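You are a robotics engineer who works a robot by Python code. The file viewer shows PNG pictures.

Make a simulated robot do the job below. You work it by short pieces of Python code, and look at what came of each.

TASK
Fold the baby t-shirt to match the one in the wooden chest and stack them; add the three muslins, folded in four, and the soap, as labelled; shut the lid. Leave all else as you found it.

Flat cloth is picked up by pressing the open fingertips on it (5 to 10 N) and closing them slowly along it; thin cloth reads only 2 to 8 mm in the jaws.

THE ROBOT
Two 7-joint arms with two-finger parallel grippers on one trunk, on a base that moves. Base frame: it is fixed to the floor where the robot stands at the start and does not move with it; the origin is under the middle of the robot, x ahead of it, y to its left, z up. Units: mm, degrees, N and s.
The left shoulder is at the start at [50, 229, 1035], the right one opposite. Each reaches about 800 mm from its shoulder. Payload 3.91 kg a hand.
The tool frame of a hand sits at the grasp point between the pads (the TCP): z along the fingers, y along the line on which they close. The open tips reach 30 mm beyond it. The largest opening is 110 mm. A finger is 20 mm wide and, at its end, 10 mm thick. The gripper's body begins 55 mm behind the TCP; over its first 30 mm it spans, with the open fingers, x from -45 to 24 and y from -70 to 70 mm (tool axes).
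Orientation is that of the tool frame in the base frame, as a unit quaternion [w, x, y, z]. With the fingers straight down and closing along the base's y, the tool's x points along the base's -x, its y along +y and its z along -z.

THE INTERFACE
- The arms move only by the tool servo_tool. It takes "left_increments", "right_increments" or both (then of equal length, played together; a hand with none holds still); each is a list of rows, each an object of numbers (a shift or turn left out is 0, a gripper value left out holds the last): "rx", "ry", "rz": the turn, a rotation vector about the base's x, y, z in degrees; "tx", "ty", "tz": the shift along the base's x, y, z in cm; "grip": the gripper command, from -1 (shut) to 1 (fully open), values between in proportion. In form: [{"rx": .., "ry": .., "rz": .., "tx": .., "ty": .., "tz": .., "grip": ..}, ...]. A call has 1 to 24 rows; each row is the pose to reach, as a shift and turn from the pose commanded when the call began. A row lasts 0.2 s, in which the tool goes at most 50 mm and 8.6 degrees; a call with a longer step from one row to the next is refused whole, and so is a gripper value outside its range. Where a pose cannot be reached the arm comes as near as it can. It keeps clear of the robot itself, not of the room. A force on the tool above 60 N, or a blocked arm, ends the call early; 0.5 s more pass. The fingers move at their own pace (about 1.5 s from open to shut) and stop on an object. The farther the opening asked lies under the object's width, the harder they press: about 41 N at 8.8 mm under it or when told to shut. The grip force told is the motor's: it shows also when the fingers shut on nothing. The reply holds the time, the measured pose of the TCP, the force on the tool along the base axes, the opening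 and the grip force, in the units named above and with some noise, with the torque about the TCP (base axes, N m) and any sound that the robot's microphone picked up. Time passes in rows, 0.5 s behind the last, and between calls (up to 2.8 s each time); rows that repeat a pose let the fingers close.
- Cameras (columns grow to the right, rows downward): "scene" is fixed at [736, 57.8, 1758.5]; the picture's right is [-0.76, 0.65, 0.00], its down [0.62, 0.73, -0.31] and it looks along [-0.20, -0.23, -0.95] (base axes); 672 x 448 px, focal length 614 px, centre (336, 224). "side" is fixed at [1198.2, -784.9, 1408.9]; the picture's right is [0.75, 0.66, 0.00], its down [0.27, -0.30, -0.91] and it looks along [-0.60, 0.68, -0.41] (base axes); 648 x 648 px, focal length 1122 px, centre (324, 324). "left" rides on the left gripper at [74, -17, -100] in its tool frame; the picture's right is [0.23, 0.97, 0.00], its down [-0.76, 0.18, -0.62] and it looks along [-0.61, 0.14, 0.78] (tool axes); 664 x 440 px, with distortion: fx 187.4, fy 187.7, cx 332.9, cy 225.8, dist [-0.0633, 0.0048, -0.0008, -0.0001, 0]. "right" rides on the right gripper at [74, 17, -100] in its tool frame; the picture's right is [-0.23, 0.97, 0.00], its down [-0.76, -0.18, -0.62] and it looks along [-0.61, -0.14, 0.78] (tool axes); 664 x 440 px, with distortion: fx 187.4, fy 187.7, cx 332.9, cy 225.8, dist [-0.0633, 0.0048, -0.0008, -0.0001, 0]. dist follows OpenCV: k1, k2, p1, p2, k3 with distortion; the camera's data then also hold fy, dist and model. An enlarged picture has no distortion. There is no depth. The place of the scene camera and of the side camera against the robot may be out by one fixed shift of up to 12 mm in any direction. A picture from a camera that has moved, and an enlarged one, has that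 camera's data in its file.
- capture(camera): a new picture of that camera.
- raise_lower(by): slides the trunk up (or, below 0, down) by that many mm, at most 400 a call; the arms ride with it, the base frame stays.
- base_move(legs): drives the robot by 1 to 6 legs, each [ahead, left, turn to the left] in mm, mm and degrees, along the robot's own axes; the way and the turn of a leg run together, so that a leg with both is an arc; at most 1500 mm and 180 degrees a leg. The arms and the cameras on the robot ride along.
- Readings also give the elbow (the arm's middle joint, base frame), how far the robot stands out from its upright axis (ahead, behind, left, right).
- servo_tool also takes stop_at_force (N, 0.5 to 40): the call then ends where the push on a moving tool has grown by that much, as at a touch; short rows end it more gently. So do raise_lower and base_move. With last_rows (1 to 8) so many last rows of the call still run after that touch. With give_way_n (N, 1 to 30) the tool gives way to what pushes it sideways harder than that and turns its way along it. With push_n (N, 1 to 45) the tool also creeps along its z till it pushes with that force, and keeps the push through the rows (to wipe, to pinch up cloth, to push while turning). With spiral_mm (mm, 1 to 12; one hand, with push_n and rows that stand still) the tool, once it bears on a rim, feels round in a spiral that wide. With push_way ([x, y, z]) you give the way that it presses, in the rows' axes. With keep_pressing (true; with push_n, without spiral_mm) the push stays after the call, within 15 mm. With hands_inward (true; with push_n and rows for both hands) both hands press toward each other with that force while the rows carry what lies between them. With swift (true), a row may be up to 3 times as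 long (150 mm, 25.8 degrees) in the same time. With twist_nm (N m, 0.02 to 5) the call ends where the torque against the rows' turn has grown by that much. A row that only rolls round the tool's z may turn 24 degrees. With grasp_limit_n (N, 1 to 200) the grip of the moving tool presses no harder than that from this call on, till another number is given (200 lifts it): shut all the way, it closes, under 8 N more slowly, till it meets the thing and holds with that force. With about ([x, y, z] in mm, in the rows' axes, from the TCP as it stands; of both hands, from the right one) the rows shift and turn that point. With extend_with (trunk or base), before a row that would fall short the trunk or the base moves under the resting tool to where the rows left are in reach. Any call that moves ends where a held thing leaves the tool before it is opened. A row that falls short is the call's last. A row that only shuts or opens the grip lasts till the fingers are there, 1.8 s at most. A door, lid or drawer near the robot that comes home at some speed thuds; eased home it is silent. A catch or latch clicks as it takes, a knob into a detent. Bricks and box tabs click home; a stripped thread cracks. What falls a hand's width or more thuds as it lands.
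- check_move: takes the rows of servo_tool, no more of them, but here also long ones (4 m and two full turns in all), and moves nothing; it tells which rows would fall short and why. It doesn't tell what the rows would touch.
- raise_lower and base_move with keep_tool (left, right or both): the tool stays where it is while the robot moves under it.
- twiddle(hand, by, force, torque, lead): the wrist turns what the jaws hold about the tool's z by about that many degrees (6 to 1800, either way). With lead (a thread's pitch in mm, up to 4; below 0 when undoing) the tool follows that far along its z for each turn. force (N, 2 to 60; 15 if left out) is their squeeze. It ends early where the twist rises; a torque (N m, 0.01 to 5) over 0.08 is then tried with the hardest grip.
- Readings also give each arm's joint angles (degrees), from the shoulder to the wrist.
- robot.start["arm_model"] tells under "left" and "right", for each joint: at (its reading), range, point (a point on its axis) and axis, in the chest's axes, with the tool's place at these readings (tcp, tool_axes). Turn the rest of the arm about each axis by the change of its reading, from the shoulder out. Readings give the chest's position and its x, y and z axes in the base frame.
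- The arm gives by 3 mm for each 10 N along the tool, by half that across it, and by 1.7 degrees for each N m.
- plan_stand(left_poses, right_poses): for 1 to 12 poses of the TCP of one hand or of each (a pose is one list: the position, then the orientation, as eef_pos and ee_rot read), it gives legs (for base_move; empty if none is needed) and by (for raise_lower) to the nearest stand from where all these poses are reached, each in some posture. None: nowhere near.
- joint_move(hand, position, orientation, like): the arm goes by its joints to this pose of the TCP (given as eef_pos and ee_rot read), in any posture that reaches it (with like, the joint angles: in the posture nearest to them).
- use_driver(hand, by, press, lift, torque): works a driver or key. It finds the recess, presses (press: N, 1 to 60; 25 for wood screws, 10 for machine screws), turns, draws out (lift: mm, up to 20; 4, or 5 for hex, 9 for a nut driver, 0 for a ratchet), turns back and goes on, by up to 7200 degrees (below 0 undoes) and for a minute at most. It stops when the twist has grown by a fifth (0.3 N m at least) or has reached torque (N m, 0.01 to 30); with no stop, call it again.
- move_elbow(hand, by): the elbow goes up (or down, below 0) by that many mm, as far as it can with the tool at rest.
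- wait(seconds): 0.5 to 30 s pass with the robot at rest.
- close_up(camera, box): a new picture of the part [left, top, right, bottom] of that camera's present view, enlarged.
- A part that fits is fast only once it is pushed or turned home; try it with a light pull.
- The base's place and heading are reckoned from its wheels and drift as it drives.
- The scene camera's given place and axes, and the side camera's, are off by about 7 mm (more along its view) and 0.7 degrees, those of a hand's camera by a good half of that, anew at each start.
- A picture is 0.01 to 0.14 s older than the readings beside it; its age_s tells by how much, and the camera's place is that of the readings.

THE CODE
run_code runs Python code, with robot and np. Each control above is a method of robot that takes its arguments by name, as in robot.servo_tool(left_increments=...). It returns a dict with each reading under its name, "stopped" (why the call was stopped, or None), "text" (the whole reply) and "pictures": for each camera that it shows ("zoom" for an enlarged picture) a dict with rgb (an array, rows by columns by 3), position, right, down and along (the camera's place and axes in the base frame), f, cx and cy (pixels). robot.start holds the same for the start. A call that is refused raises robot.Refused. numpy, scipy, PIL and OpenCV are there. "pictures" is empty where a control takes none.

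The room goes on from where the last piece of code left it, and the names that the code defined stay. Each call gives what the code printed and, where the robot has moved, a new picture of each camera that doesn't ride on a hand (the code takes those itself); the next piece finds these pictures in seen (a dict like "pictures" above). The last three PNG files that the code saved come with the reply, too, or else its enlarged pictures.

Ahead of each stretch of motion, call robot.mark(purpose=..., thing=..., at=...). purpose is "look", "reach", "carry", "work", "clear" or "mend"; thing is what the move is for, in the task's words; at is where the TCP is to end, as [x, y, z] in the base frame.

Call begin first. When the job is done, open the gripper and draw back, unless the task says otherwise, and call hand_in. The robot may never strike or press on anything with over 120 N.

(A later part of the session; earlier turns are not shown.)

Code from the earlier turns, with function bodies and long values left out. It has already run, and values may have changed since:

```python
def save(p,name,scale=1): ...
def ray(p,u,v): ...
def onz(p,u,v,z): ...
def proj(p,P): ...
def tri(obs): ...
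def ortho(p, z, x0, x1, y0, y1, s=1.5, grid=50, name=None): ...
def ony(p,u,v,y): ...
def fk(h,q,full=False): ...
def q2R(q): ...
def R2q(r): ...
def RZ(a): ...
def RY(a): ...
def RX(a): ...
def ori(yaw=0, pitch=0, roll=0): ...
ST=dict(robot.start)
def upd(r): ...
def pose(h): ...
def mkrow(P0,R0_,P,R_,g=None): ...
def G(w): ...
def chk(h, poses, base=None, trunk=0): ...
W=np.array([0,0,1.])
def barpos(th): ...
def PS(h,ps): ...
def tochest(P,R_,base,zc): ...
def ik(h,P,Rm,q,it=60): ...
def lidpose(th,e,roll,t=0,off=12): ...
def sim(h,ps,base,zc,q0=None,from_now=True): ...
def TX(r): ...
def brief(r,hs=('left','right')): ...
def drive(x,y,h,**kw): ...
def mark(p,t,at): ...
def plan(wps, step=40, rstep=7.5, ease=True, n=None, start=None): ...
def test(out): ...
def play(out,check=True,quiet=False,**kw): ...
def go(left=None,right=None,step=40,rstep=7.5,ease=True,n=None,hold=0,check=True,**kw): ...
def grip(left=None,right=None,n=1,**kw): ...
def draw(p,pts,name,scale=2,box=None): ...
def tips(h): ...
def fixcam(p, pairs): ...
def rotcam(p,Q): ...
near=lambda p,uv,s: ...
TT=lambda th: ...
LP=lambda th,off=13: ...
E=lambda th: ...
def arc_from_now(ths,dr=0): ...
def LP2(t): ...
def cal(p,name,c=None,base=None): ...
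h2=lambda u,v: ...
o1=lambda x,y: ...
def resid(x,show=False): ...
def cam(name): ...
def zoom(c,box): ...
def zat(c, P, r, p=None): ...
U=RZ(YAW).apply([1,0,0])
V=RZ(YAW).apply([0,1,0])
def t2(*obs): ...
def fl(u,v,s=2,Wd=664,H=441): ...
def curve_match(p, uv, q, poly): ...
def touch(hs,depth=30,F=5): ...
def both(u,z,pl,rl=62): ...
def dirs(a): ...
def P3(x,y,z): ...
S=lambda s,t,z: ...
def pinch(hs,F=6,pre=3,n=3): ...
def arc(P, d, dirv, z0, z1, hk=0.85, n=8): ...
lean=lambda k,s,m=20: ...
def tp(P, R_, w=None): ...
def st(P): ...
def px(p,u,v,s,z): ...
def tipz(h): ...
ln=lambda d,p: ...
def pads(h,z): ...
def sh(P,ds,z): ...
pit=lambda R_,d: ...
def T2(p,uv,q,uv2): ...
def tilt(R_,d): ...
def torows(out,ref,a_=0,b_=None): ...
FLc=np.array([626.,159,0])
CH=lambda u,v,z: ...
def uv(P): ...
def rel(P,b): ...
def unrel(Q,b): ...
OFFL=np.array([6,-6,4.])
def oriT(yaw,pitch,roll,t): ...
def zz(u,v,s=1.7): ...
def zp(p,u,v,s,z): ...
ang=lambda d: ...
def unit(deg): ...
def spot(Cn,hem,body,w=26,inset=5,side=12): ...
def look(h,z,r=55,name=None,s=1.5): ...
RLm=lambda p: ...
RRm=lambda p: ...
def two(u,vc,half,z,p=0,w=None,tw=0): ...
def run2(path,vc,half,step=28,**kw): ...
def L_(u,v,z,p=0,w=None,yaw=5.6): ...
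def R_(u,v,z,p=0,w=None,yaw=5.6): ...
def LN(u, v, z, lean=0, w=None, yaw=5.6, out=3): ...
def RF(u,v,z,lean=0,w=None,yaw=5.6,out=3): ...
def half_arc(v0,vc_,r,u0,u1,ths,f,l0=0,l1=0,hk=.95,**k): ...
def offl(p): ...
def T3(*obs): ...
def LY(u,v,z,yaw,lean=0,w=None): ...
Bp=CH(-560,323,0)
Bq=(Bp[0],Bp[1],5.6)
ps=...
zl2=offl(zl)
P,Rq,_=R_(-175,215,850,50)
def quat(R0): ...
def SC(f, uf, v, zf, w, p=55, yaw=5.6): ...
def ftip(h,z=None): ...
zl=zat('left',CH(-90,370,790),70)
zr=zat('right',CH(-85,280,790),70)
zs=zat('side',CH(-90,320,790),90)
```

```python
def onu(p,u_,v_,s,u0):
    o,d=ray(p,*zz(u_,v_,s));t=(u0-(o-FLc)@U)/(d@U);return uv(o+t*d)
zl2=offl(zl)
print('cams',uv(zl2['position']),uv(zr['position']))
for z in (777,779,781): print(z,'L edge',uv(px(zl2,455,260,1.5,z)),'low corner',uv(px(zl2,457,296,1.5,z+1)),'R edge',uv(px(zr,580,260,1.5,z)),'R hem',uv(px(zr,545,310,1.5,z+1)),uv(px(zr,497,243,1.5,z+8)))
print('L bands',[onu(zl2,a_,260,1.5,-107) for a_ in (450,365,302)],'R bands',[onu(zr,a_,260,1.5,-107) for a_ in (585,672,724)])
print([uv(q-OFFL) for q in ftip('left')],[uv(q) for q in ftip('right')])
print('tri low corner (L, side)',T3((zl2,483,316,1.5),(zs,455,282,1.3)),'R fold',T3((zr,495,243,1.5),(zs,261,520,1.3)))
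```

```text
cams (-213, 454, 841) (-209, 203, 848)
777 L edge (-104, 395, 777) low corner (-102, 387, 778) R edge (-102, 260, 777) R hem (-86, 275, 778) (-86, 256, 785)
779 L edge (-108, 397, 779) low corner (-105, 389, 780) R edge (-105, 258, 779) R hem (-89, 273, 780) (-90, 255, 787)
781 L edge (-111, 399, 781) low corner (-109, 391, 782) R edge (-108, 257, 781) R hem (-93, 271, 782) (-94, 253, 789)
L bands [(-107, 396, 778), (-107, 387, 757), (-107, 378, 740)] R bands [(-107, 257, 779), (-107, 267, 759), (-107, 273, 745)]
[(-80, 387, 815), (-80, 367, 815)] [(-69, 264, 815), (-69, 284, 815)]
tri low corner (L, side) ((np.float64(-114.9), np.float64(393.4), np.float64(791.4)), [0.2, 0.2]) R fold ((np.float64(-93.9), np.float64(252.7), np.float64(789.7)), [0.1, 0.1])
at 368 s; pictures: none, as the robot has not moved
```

```python
mark('work','white muslin',CH(-140,272,770))
go(left=[SC(L_,-73,376,802,76),SC(L_,-72,376,788,76)],right=[SC(R_,-62,272,802,76),SC(R_,-60,271,788,76)],step=15)
def slide(dl,dr,F=4,pre=4,n=5):
    mk=lambda d:[dict()]*0+[dict(tx=0.)]*pre+[dict(tx=float(d[0]*(i+1)/n/10),ty=float(d[1]*(i+1)/n/10)) for i in range(n)]
    return brief(robot.servo_tool(left_increments=mk(dl),right_increments=mk(dr),push_n=F,push_way=[0,0,-1]))
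slide(-30*U,-40*U)
print([uv(q-OFFL) for q in ftip('left')],[uv(q) for q in ftip('right')])
zl=zat('left',CH(-110,370,780),60);save(zl,'zl.png',1.5)
zr=zat('right',CH(-110,280,780),60);save(zr,'zr.png',1.5)
zs=zat('side',CH(-90,320,790),90);save(zs,'sd.png',1.3)
```

```text
t=370.0 stopped=None base=[40.9, 423.5, 5.3] chestz=1172
  left pos=[477.8, 515.2, 778.3] w=76.0 gf=0.1 F=[-0.7, 0.6, -0.3] q=[65, 18, -120, 102, 0, -82, 28]
  right pos=[493.2, 418.2, 774.2] w=76.0 gf=0.1 F=[0.4, 0.2, 2.1] q=[44, 24, -95, 101, -13, -78, 7]
  left joints allow a turn about the tool's z of: [160.0, -140.0] | right joints allow a turn about the tool's z of: [180.0, -220.0]
t=372.3 stopped=None base=[40.9, 423.5, 5.3] chestz=1173
  left pos=[448.8, 512.7, 771.5] w=76.4 gf=1.6 F=[0.4, 0.2, 3.8] q=[62, 18, -121, 105, -3, -87, 30]
  right pos=[453.0, 413.9, 770.6] w=76.2 gf=0.3 F=[0.7, 0.6, 3.0] q=[40, 25, -96, 106, -18, -82, 8]
  left joints allow a turn about the tool's z of: [170.0, -150.0] | right joints allow a turn about the tool's z of: [150.0, -170.0]
[(-101, 386, 782), (-101, 366, 782)] [(-101, 261, 785), (-101, 281, 785)]
at 372 s; pictures: scene, side, zl.png, zr.png, sd.png
```

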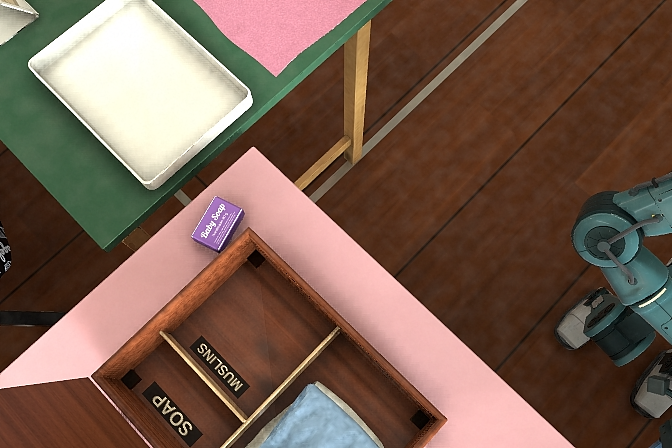

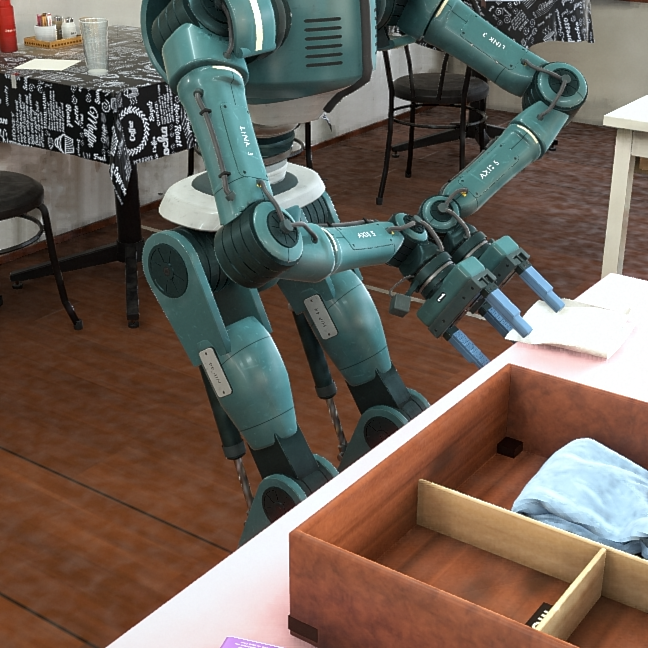

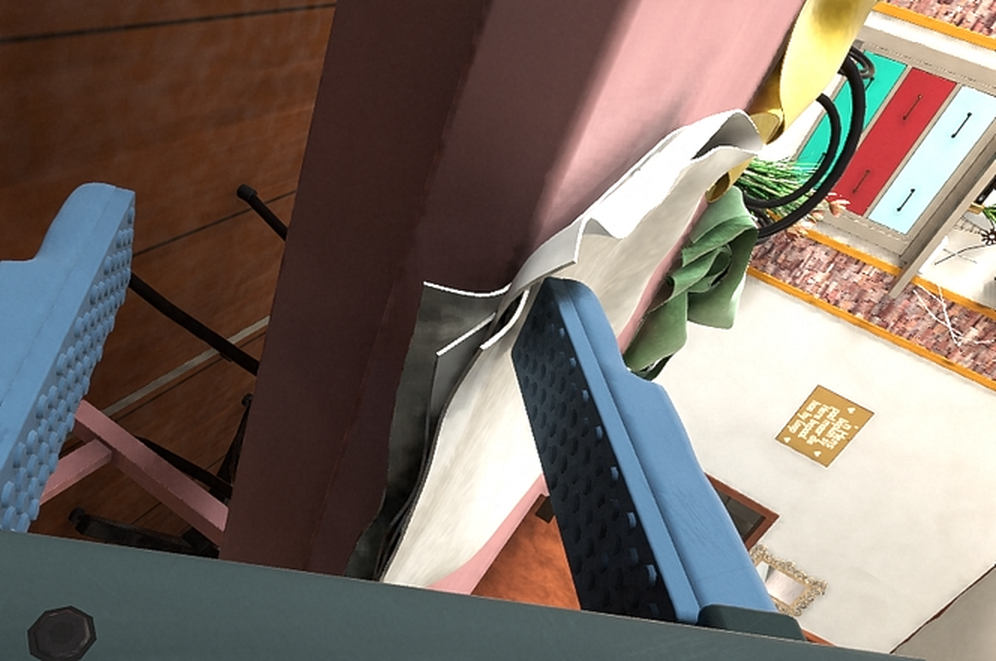

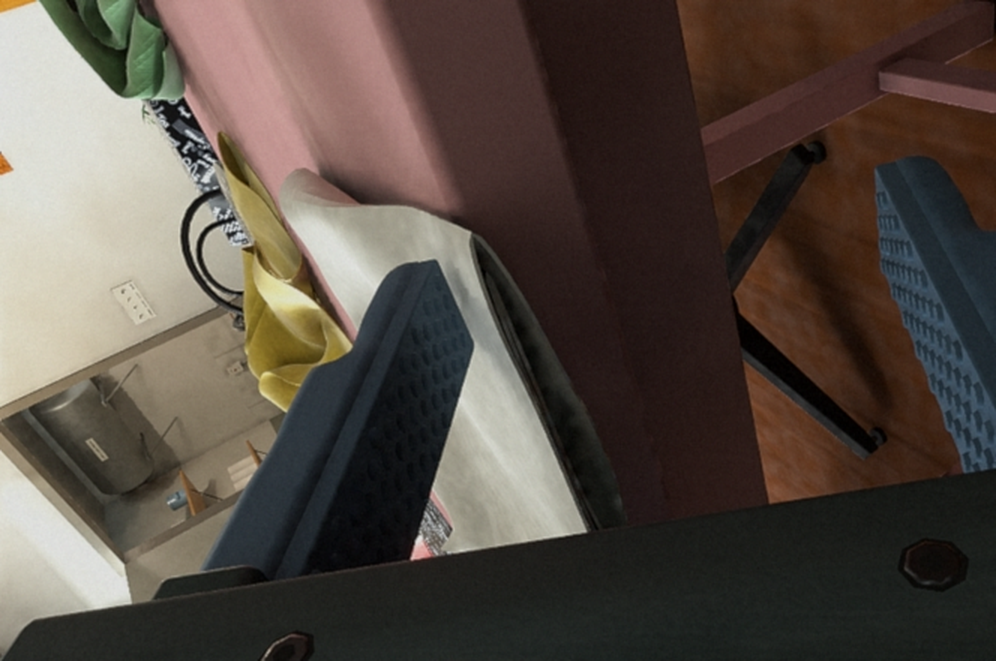

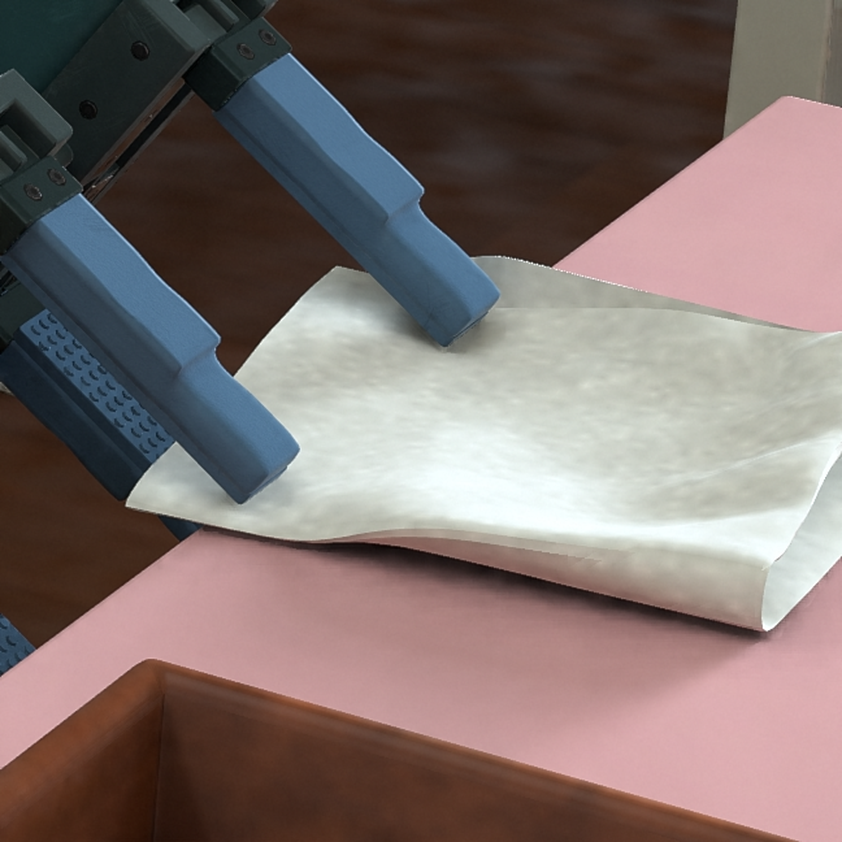

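```python
def onv(p,u_,v_,s,v0):
    o,d=ray(p,*zz(u_,v_,s));t=(v0-(o-FLc)@V)/(d@V);return uv(o+t*d)
zl2=offl(zl)
for v0 in (386,391): print([onv(zl2,a_,b_,1.5,v0) for a_,b_ in [(424,284),(505,290),(437,355),(482,348),(527,285)]])
print([onv(zr,a_,b_,1.5,255) for a_,b_ in [(472,233)]])
for p in (70,78):
    o=plan({'left':[SC(L_,-106,376,800,60,p),L_(-112,376,784,p,30)],'right':[SC(R_,-104,271,800,60,p),R_(-109,271,785,p,30)]},20)
    print(test(o))
```

```text
[(-123, 386, 766), (-112, 386, 777), (-140, 386, 778), (-132, 386, 782), (-106, 386, 779)]
[(-132, 391, 769), (-121, 391, 780), (-147, 391, 780), (-140, 391, 784), (-116, 391, 782)]
[(-114, 255, 782)]
every row is in reach
every row is in reach
at 372 s; pictures: scene, side
```

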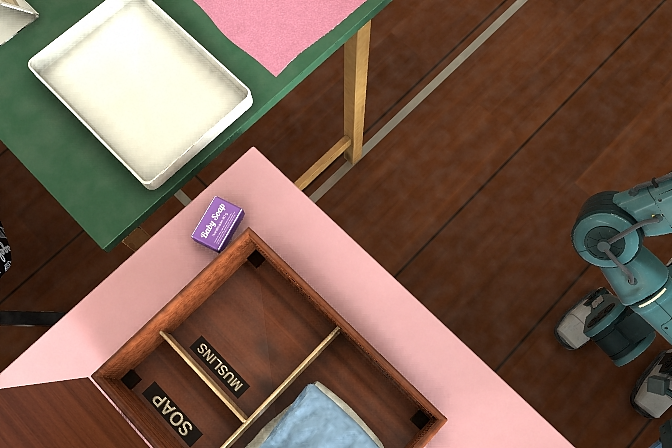

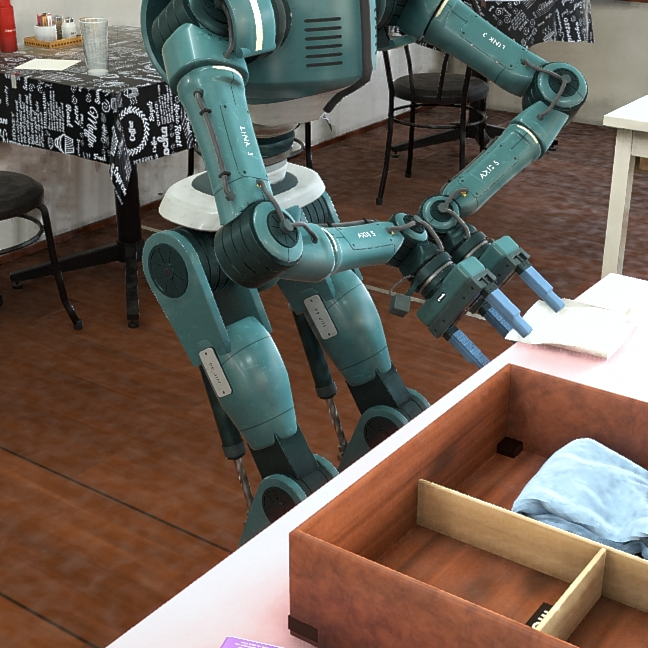

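```python
mark('reach','white muslin',CH(-138,271,792))
go(left=[SC(L_,-104,376,795,76,62),L_(-111,377,785,75,60)],right=[SC(R_,-103,271,797,76,62),R_(-108,270,786,75,60)],step=15)
grip(left=0,right=0)
zl=zat('left',CH(-110,370,780),50);save(zl,'zl.png',1.5)
zr=zat('right',CH(-110,280,780),50);save(zr,'zr.png',1.5)
zs=zat('side',CH(-90,320,790),90);save(zs,'sd.png',1.3)
```

```text
t=373.8 stopped=None base=[40.9, 423.5, 5.3] chestz=1173
  left pos=[455.1, 515.0, 794.7] w=60.5 gf=0.0 F=[-0.9, 0.8, -0.3] q=[58, 16, -124, 101, -23, -97, 33]
  right pos=[463.3, 414.6, 794.3] w=60.1 gf=0.1 F=[0.6, 0.7, 2.7] q=[39, 23, -101, 101, -40, -87, 16]
  left joints allow a turn about the tool's z of: [170.0, -140.0] | right joints allow a turn about the tool's z of: [180.0, -220.0]
t=375.0 stopped=None base=[40.9, 423.5, 5.3] chestz=1173
  left pos=[455.4, 513.7, 795.4] w=3.1 gf=40.6 F=[-0.5, 0.4, 1.4] q=[58, 16, -124, 101, -23, -97, 33]
  right pos=[463.4, 414.5, 794.5] w=3.1 gf=40.7 F=[0.6, 0.6, 2.9] q=[39, 23, -101, 101, -40, -87, 16]
  left joints allow a turn about the tool's z of: [170.0, -140.0] | right joints allow a turn about the tool's z of: [180.0, -220.0]
at 375 s; pictures: scene, side, zl.png, zr.png, sd.png
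```

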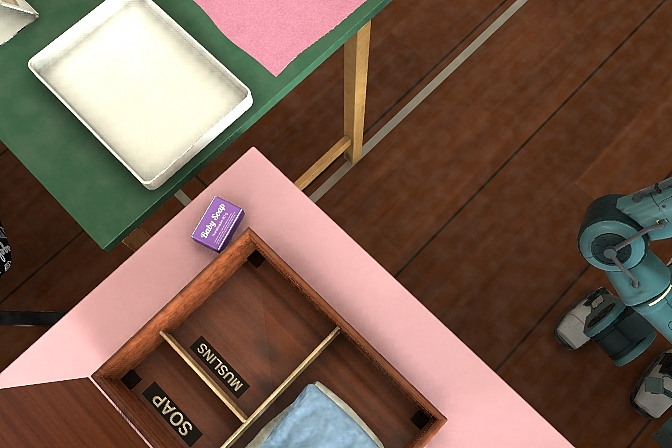

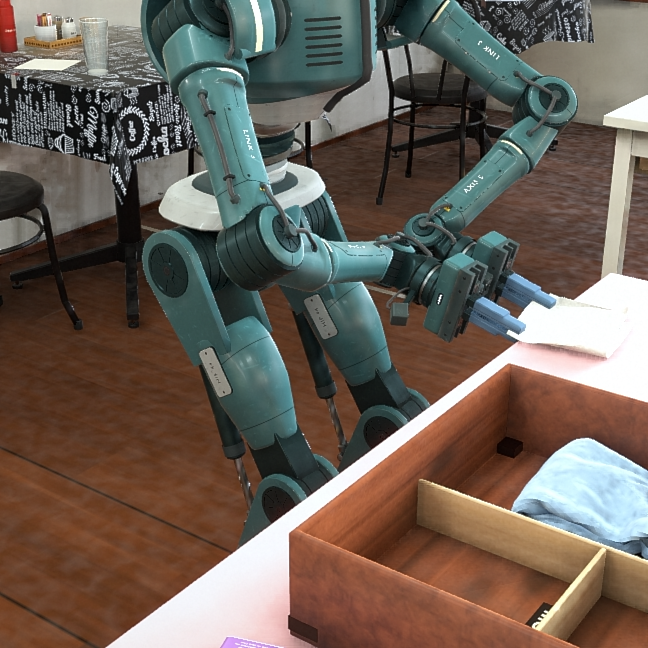

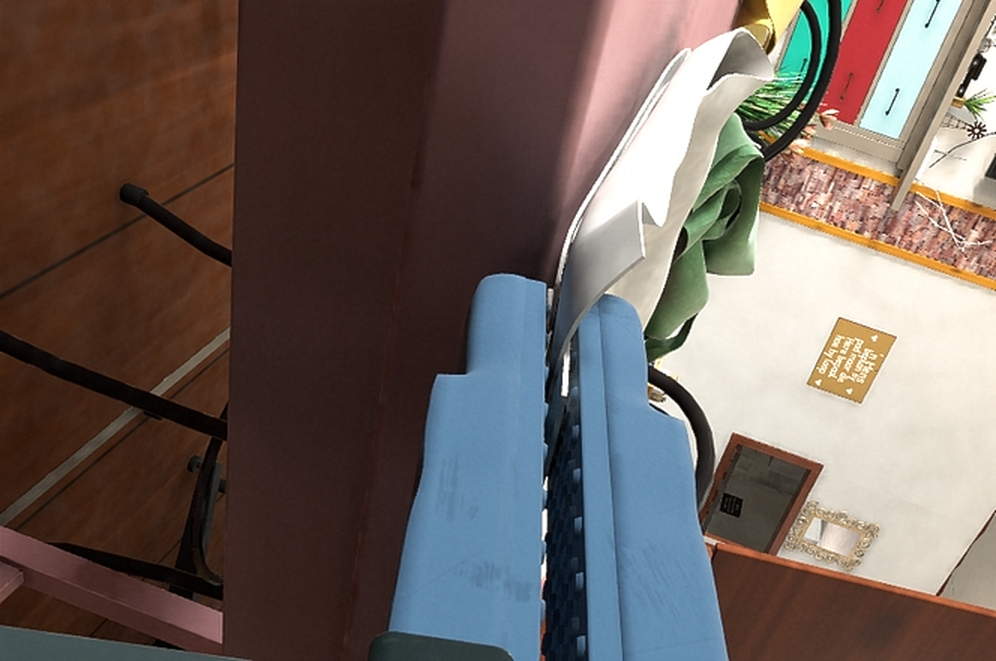

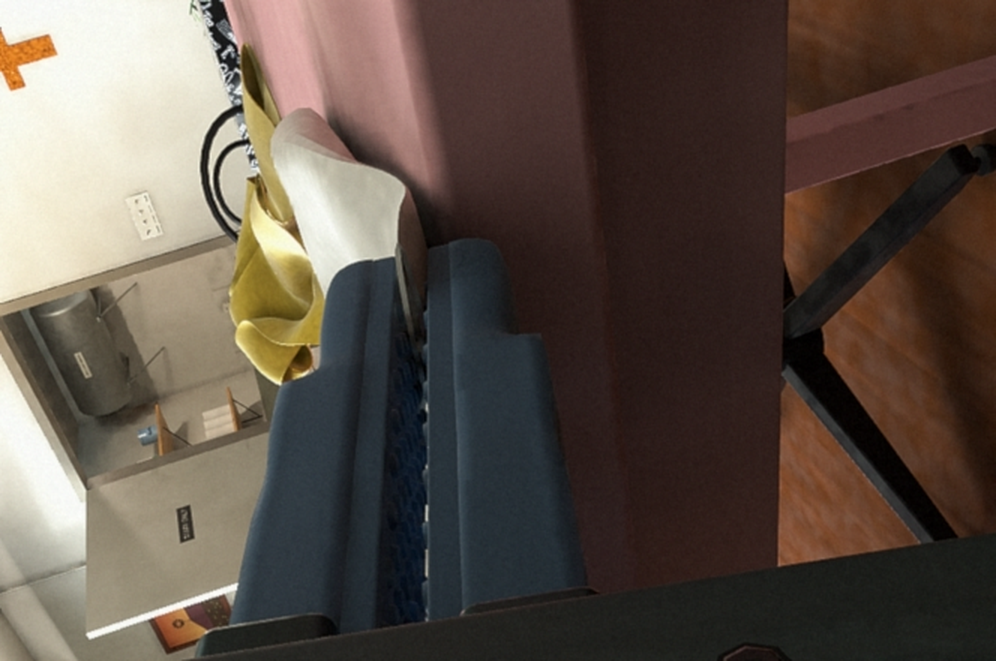

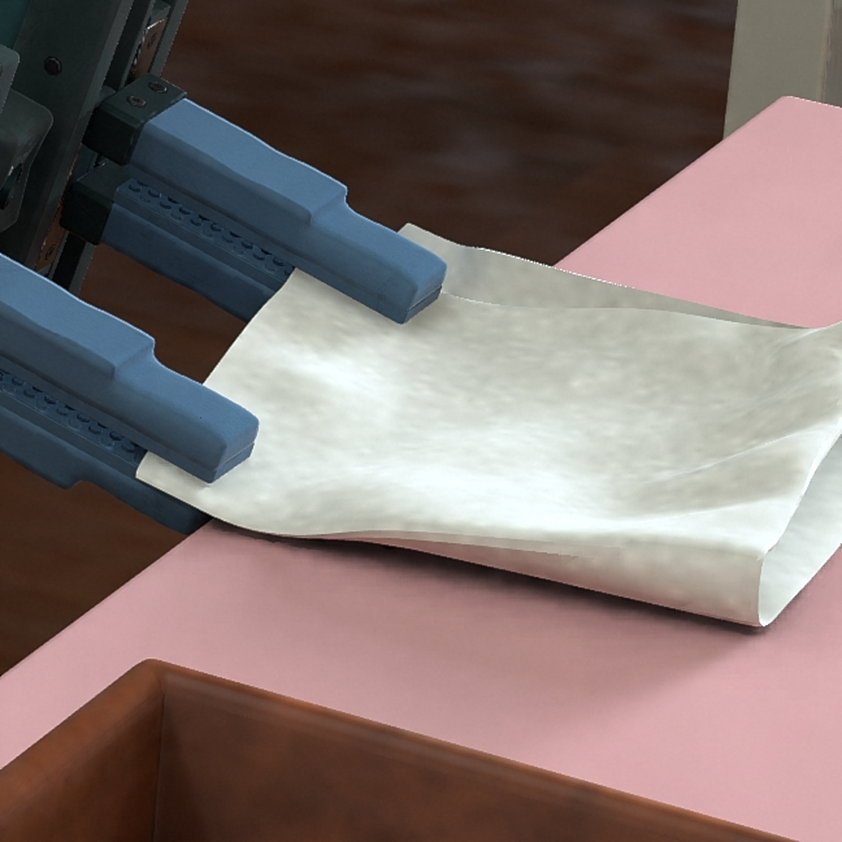

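```python
pc=cam('scene');save(pc,'s.png',2)
for z in (700,760): print(z,[px(pc,u,v,1,z).round() for u,v in [(105,250),(250,123),(390,0)]],'leg foot',px(pc,353,163,1,0).round())
print('div junction',uv(px(pc,246,421,1,833)),'div right end',uv(px(pc,161,332,1,833)),'long div front',uv(px(pc,339,329,1,833)),'rim FR',uv(px(pc,250,227,1,881)),'rim BR',uv(px(pc,91,376,1,881)),'FL',uv(px(pc,446,418,1,881)))
print(ST['stands out'])
```

```text
700 [array([ 873., -417.,  700.]), array([ 524., -448.,  700.]), array([ 139., -483.,  700.])] leg foot [ 222. -473.    0.]
760 [array([ 865., -390.,  760.]), array([ 536., -419.,  760.]), array([ 173., -453.,  760.])] leg foot [ 222. -473.    0.]
div junction (198, -195, 833) div right end (200, -378, 833) long div front (12, -191, 833) rim FR (1, -387, 881) rim BR (302, -387, 881) FL (1, 0, 881)
[460.0, 300.0, 360.0, 400.0]
at 375 s; pictures: s.png
```

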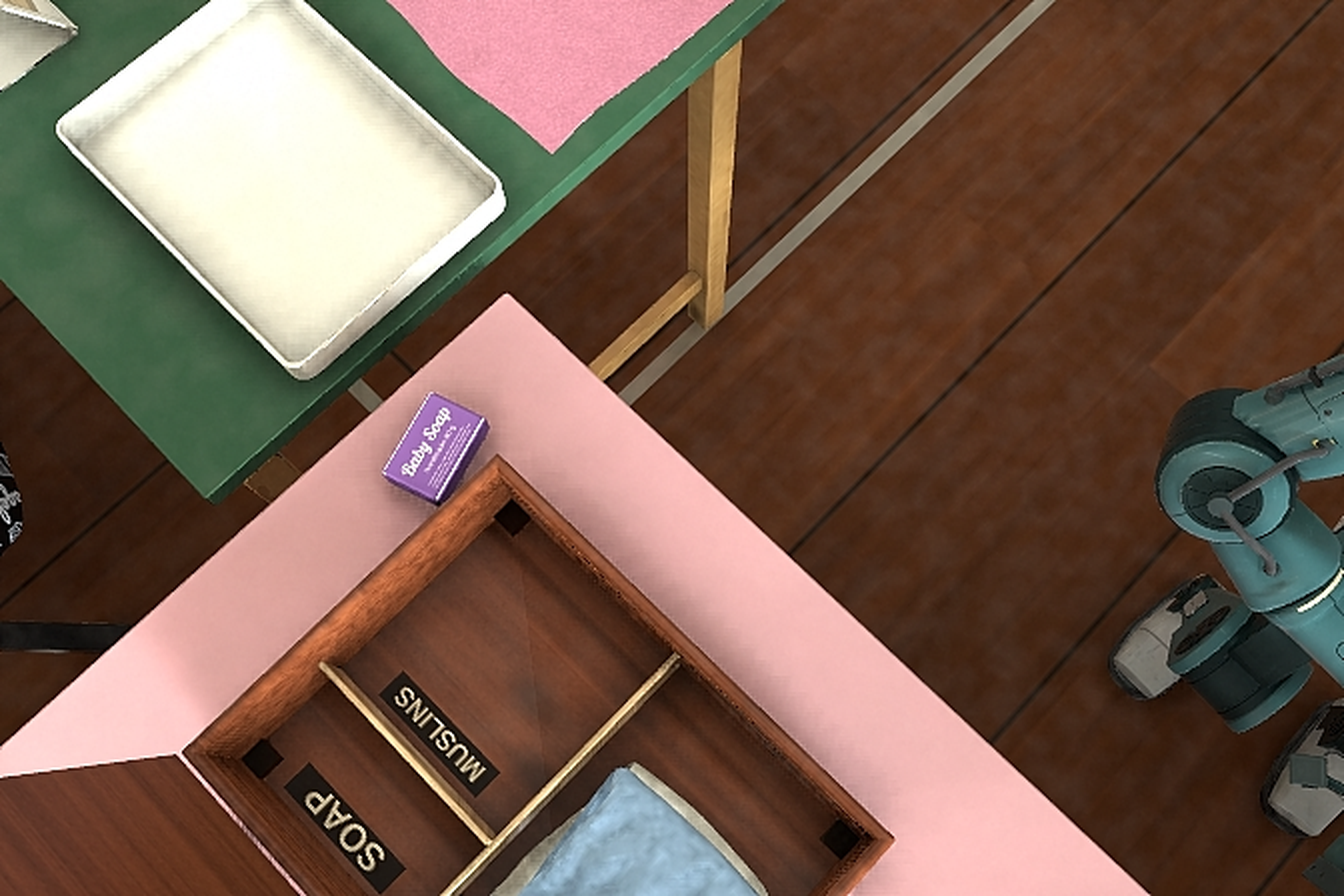

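```python
mark('carry','white muslin',CH(150,-339,830))
BU,BV=-365,-215
b0=uv(np.r_[ST['robot x, y, heading'][:2],0]);print(b0)
du,dv=b0[0]-BU,b0[1]-BV
go(left=[L_(-104,377,812,68),L_(-95,365,890,42),L_(58+du,-233+dv,1035,14)],right=[R_(-101,270,813,68),R_(-93,258,890,42),R_(58+du,-340+dv,1035,14)],step=30)
zs=zat('side',tipz('right')-60*W+50*V,110);save(zs,'sd.png',1.3)
```

```text
(-556, 320, 0)
t=377.9 stopped=None base=[40.9, 423.6, 5.3] chestz=1173
  left pos=[462.8, 440.7, 1067.9] w=3.1 gf=41.4 F=[-0.1, 0.8, -0.3] q=[94, 11, -80, 100, 82, -100, -2]
  right pos=[467.2, 339.7, 1063.6] w=3.1 gf=41.6 F=[-0.1, -0.3, 0.0] q=[86, 38, -71, 119, 81, -103, -13]
  left joints allow a turn about the tool's z of: [170.0, -170.0] | right joints allow a turn about the tool's z of: [150.0, -160.0]
at 378 s; pictures: scene, side, sd.png
```

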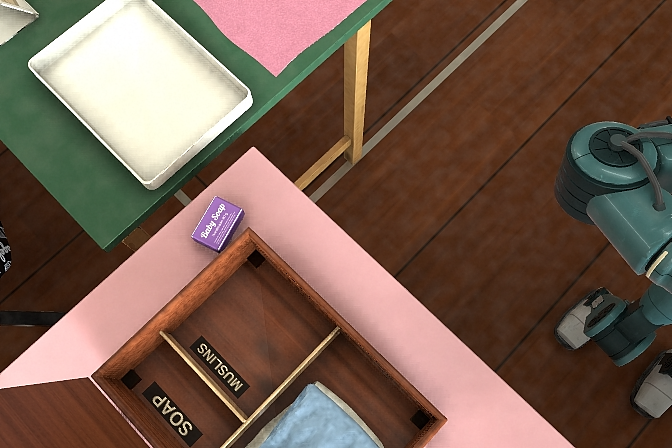

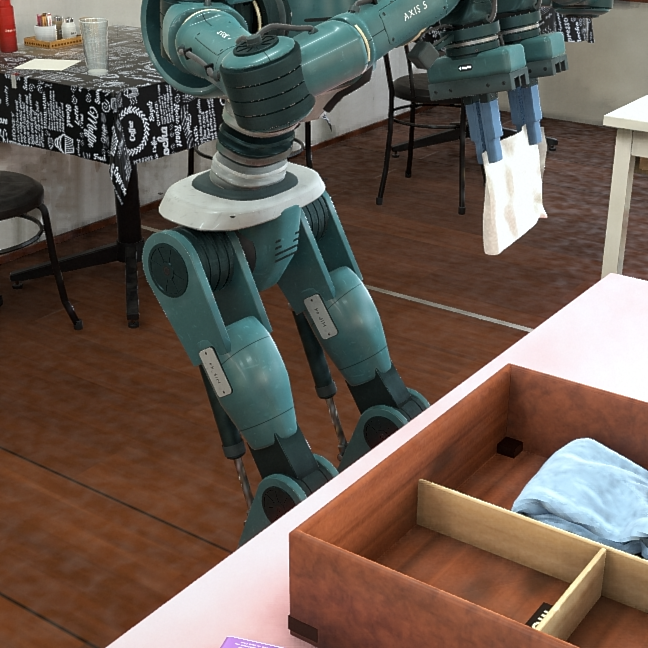

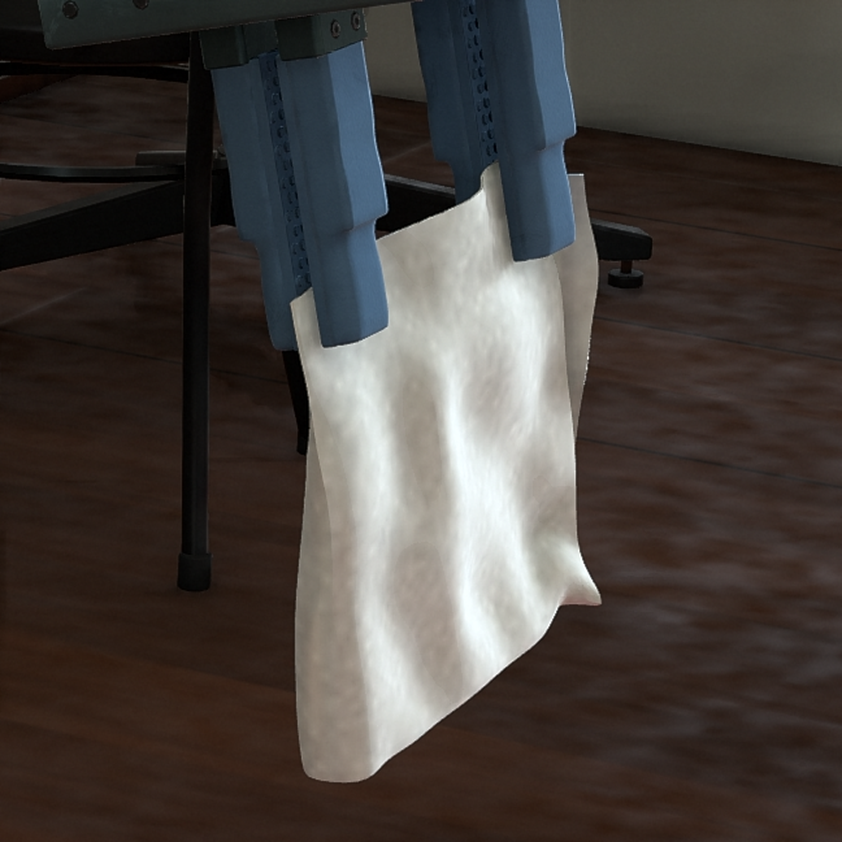

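```python
Bp=CH(BU,BV,0);drive(Bp[0],Bp[1],5.6)
print(uv(tipz('left')-OFFL),uv(tipz('right')))
pl=cam('left');pr=cam('right');save(pl,'l.png',2);save(pr,'r.png',2)
zs=zat('side',CH(80,-286,900),150);save(zs,'sd.png',1.3)
```

```text
t=383.2 stopped=None base=[277.7, -74.9, 5.6] chestz=1173
  left pos=[697.9, -58.6, 1067.3] w=3.1 gf=40.8 F=[-0.3, 0.3, -0.1] q=[94, 11, -80, 101, 82, -100, -2]
  right pos=[702.6, -159.3, 1063.5] w=3.1 gf=40.7 F=[-0.1, -0.6, -0.1] q=[86, 38, -71, 119, 81, -104, -13]
(52, -217, 1064) (52, -324, 1064)
at 383 s; pictures: scene, side, l.png, r.png, sd.png
```

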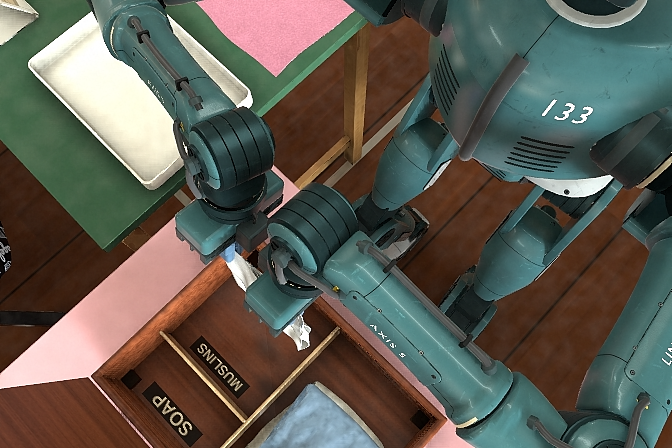

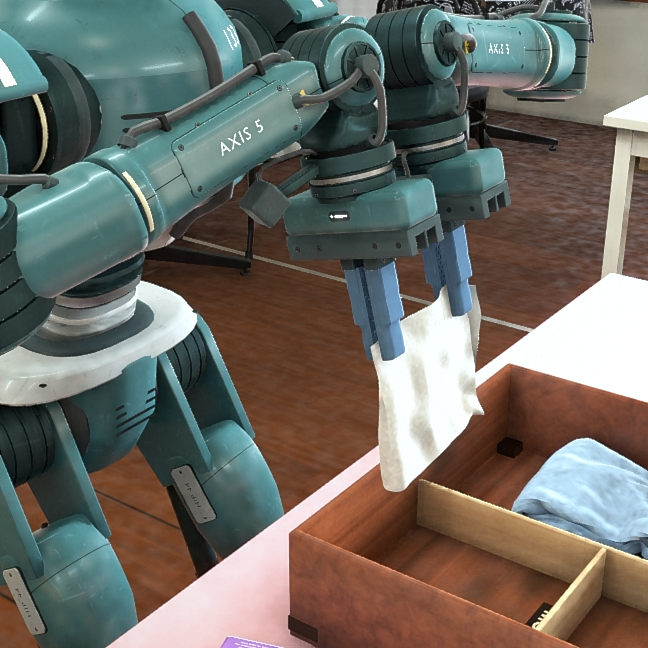

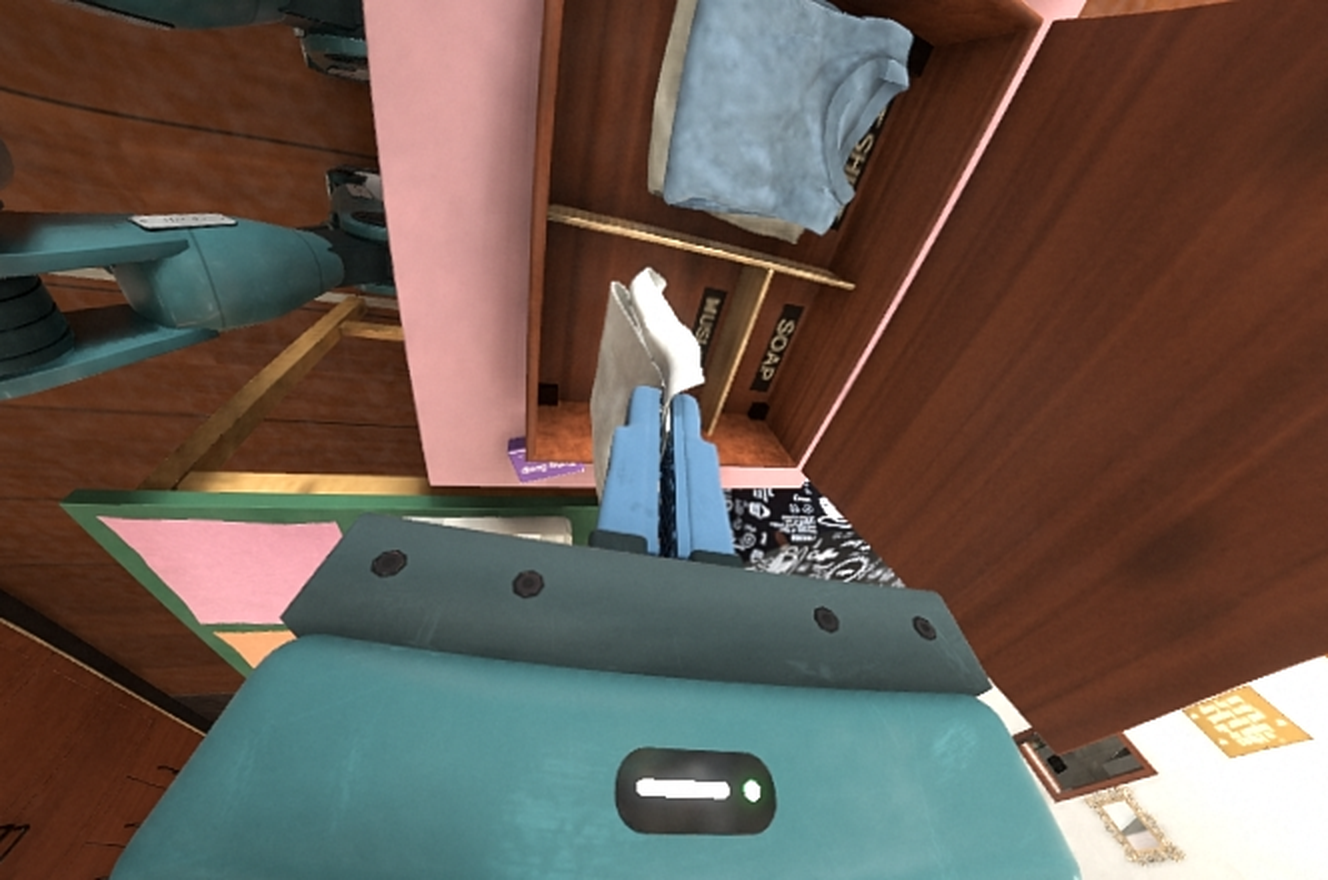

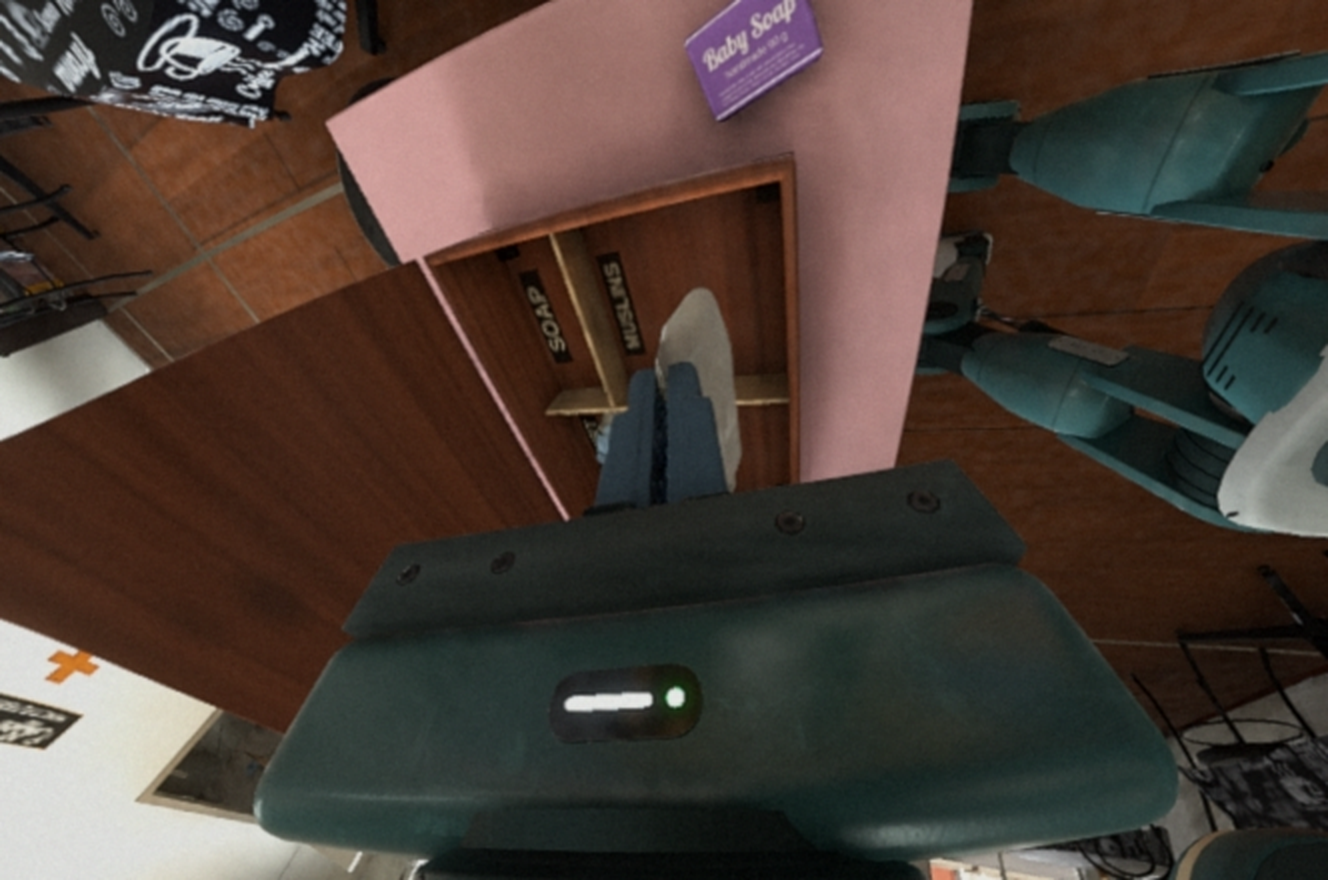

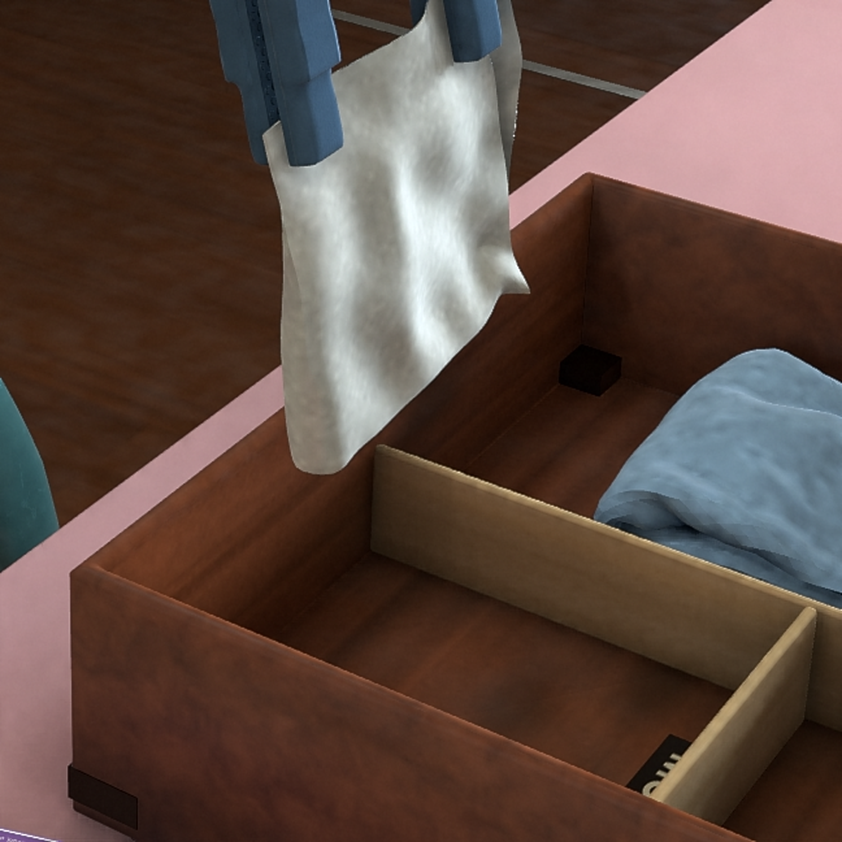

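```python
pl2=offl(pl)
print('R cam: rim FR',uv(px(pr,795,164,2,881)),'rim BR',uv(px(pr,428,262,2,881)),'div junction',uv(px(pr,613,408,2,833)),'div R',uv(px(pr,553,235,2,833)),'long front',uv(px(pr,787,401,2,833)))
print('L cam: long front',uv(px(pl2,548,216,2,833)),'junction',uv(px(pl2,771,270,2,833)),'rim FR',uv(px(pl2,528,460,2,881)),'BR',uv(px(pl2,797,470,2,881)))
print('bottom R',T3((pr,702,288,2),(zs,320,473,1.3)),'bottom L',T3((pl2,650,268,2),(zs,529,292,1.3)),[uv(px(pl2,613,282,2,z)) for z in (910,920)])
print('floor',T3((pr,757,190,2),(pl2,557,386,2)),'label',T3((pr,616,253,2),(cam('scene'),191,351,1)))
```

```text
R cam: rim FR (-1, -377, 881) rim BR (295, -376, 881) div junction (201, -185, 833) div R (198, -366, 833) long front (12, -181, 833)
L cam: long front (8, -182, 833) junction (196, -187, 833) rim FR (-2, -370, 881) BR (294, -380, 881)
bottom R ((np.float64(60.8), np.float64(-321.8), np.float64(909.7)), [1.1, 1.1]) bottom L ((np.float64(67.1), np.float64(-185.0), np.float64(923.7)), [2.4, 2.4]) [(47, -201, 910), (45, -198, 920)]
floor ((np.float64(27.5), np.float64(-356.9), np.float64(768.2)), [2.0, 2.0]) label ((np.float64(186.2), np.float64(-334.9), np.float64(758.9)), [10.7, 10.7])
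at 383 s; pictures: none, as the robot has not moved
```

```python
pth=[(36,965,8),(36,917,5),(64,903,3),(100,875,2),(130,840,1),(148,808,0)]
mark('carry','white muslin',CH(148,-338,838))
go(left=[L_(u,-231,z,p) for u,z,p in pth],right=[R_(u,-338,z,p) for u,z,p in pth],step=24)
zl=zat('left',CH(100,-250,795),90);save(zl,'zl.png',1.5)
zs=zat('side',CH(100,-286,810),100);save(zs,'sd.png',1.3)
zc=zat('scene',CH(100,-286,800),110);save(zc,'sc.png',1.5)
```

```text
t=387.1 stopped=None base=[277.6, -74.7, 5.6] chestz=1175
  left pos=[801.2, -62.4, 842.7] w=3.1 gf=41.0 F=[-0.1, -0.5, 0.4] q=[73, -2, -89, 54, 75, -81, -33]
  right pos=[805.3, -162.7, 837.7] w=3.1 gf=40.3 F=[-0.2, 0.0, 0.6] q=[69, 28, -84, 78, 72, -82, -40]
  left joints allow a turn about the tool's z of: [140.0, -210.0] | right joints allow a turn about the tool's z of: [260.0, -130.0]
at 387 s; pictures: scene, side, zl.png, sd.png, sc.png
```

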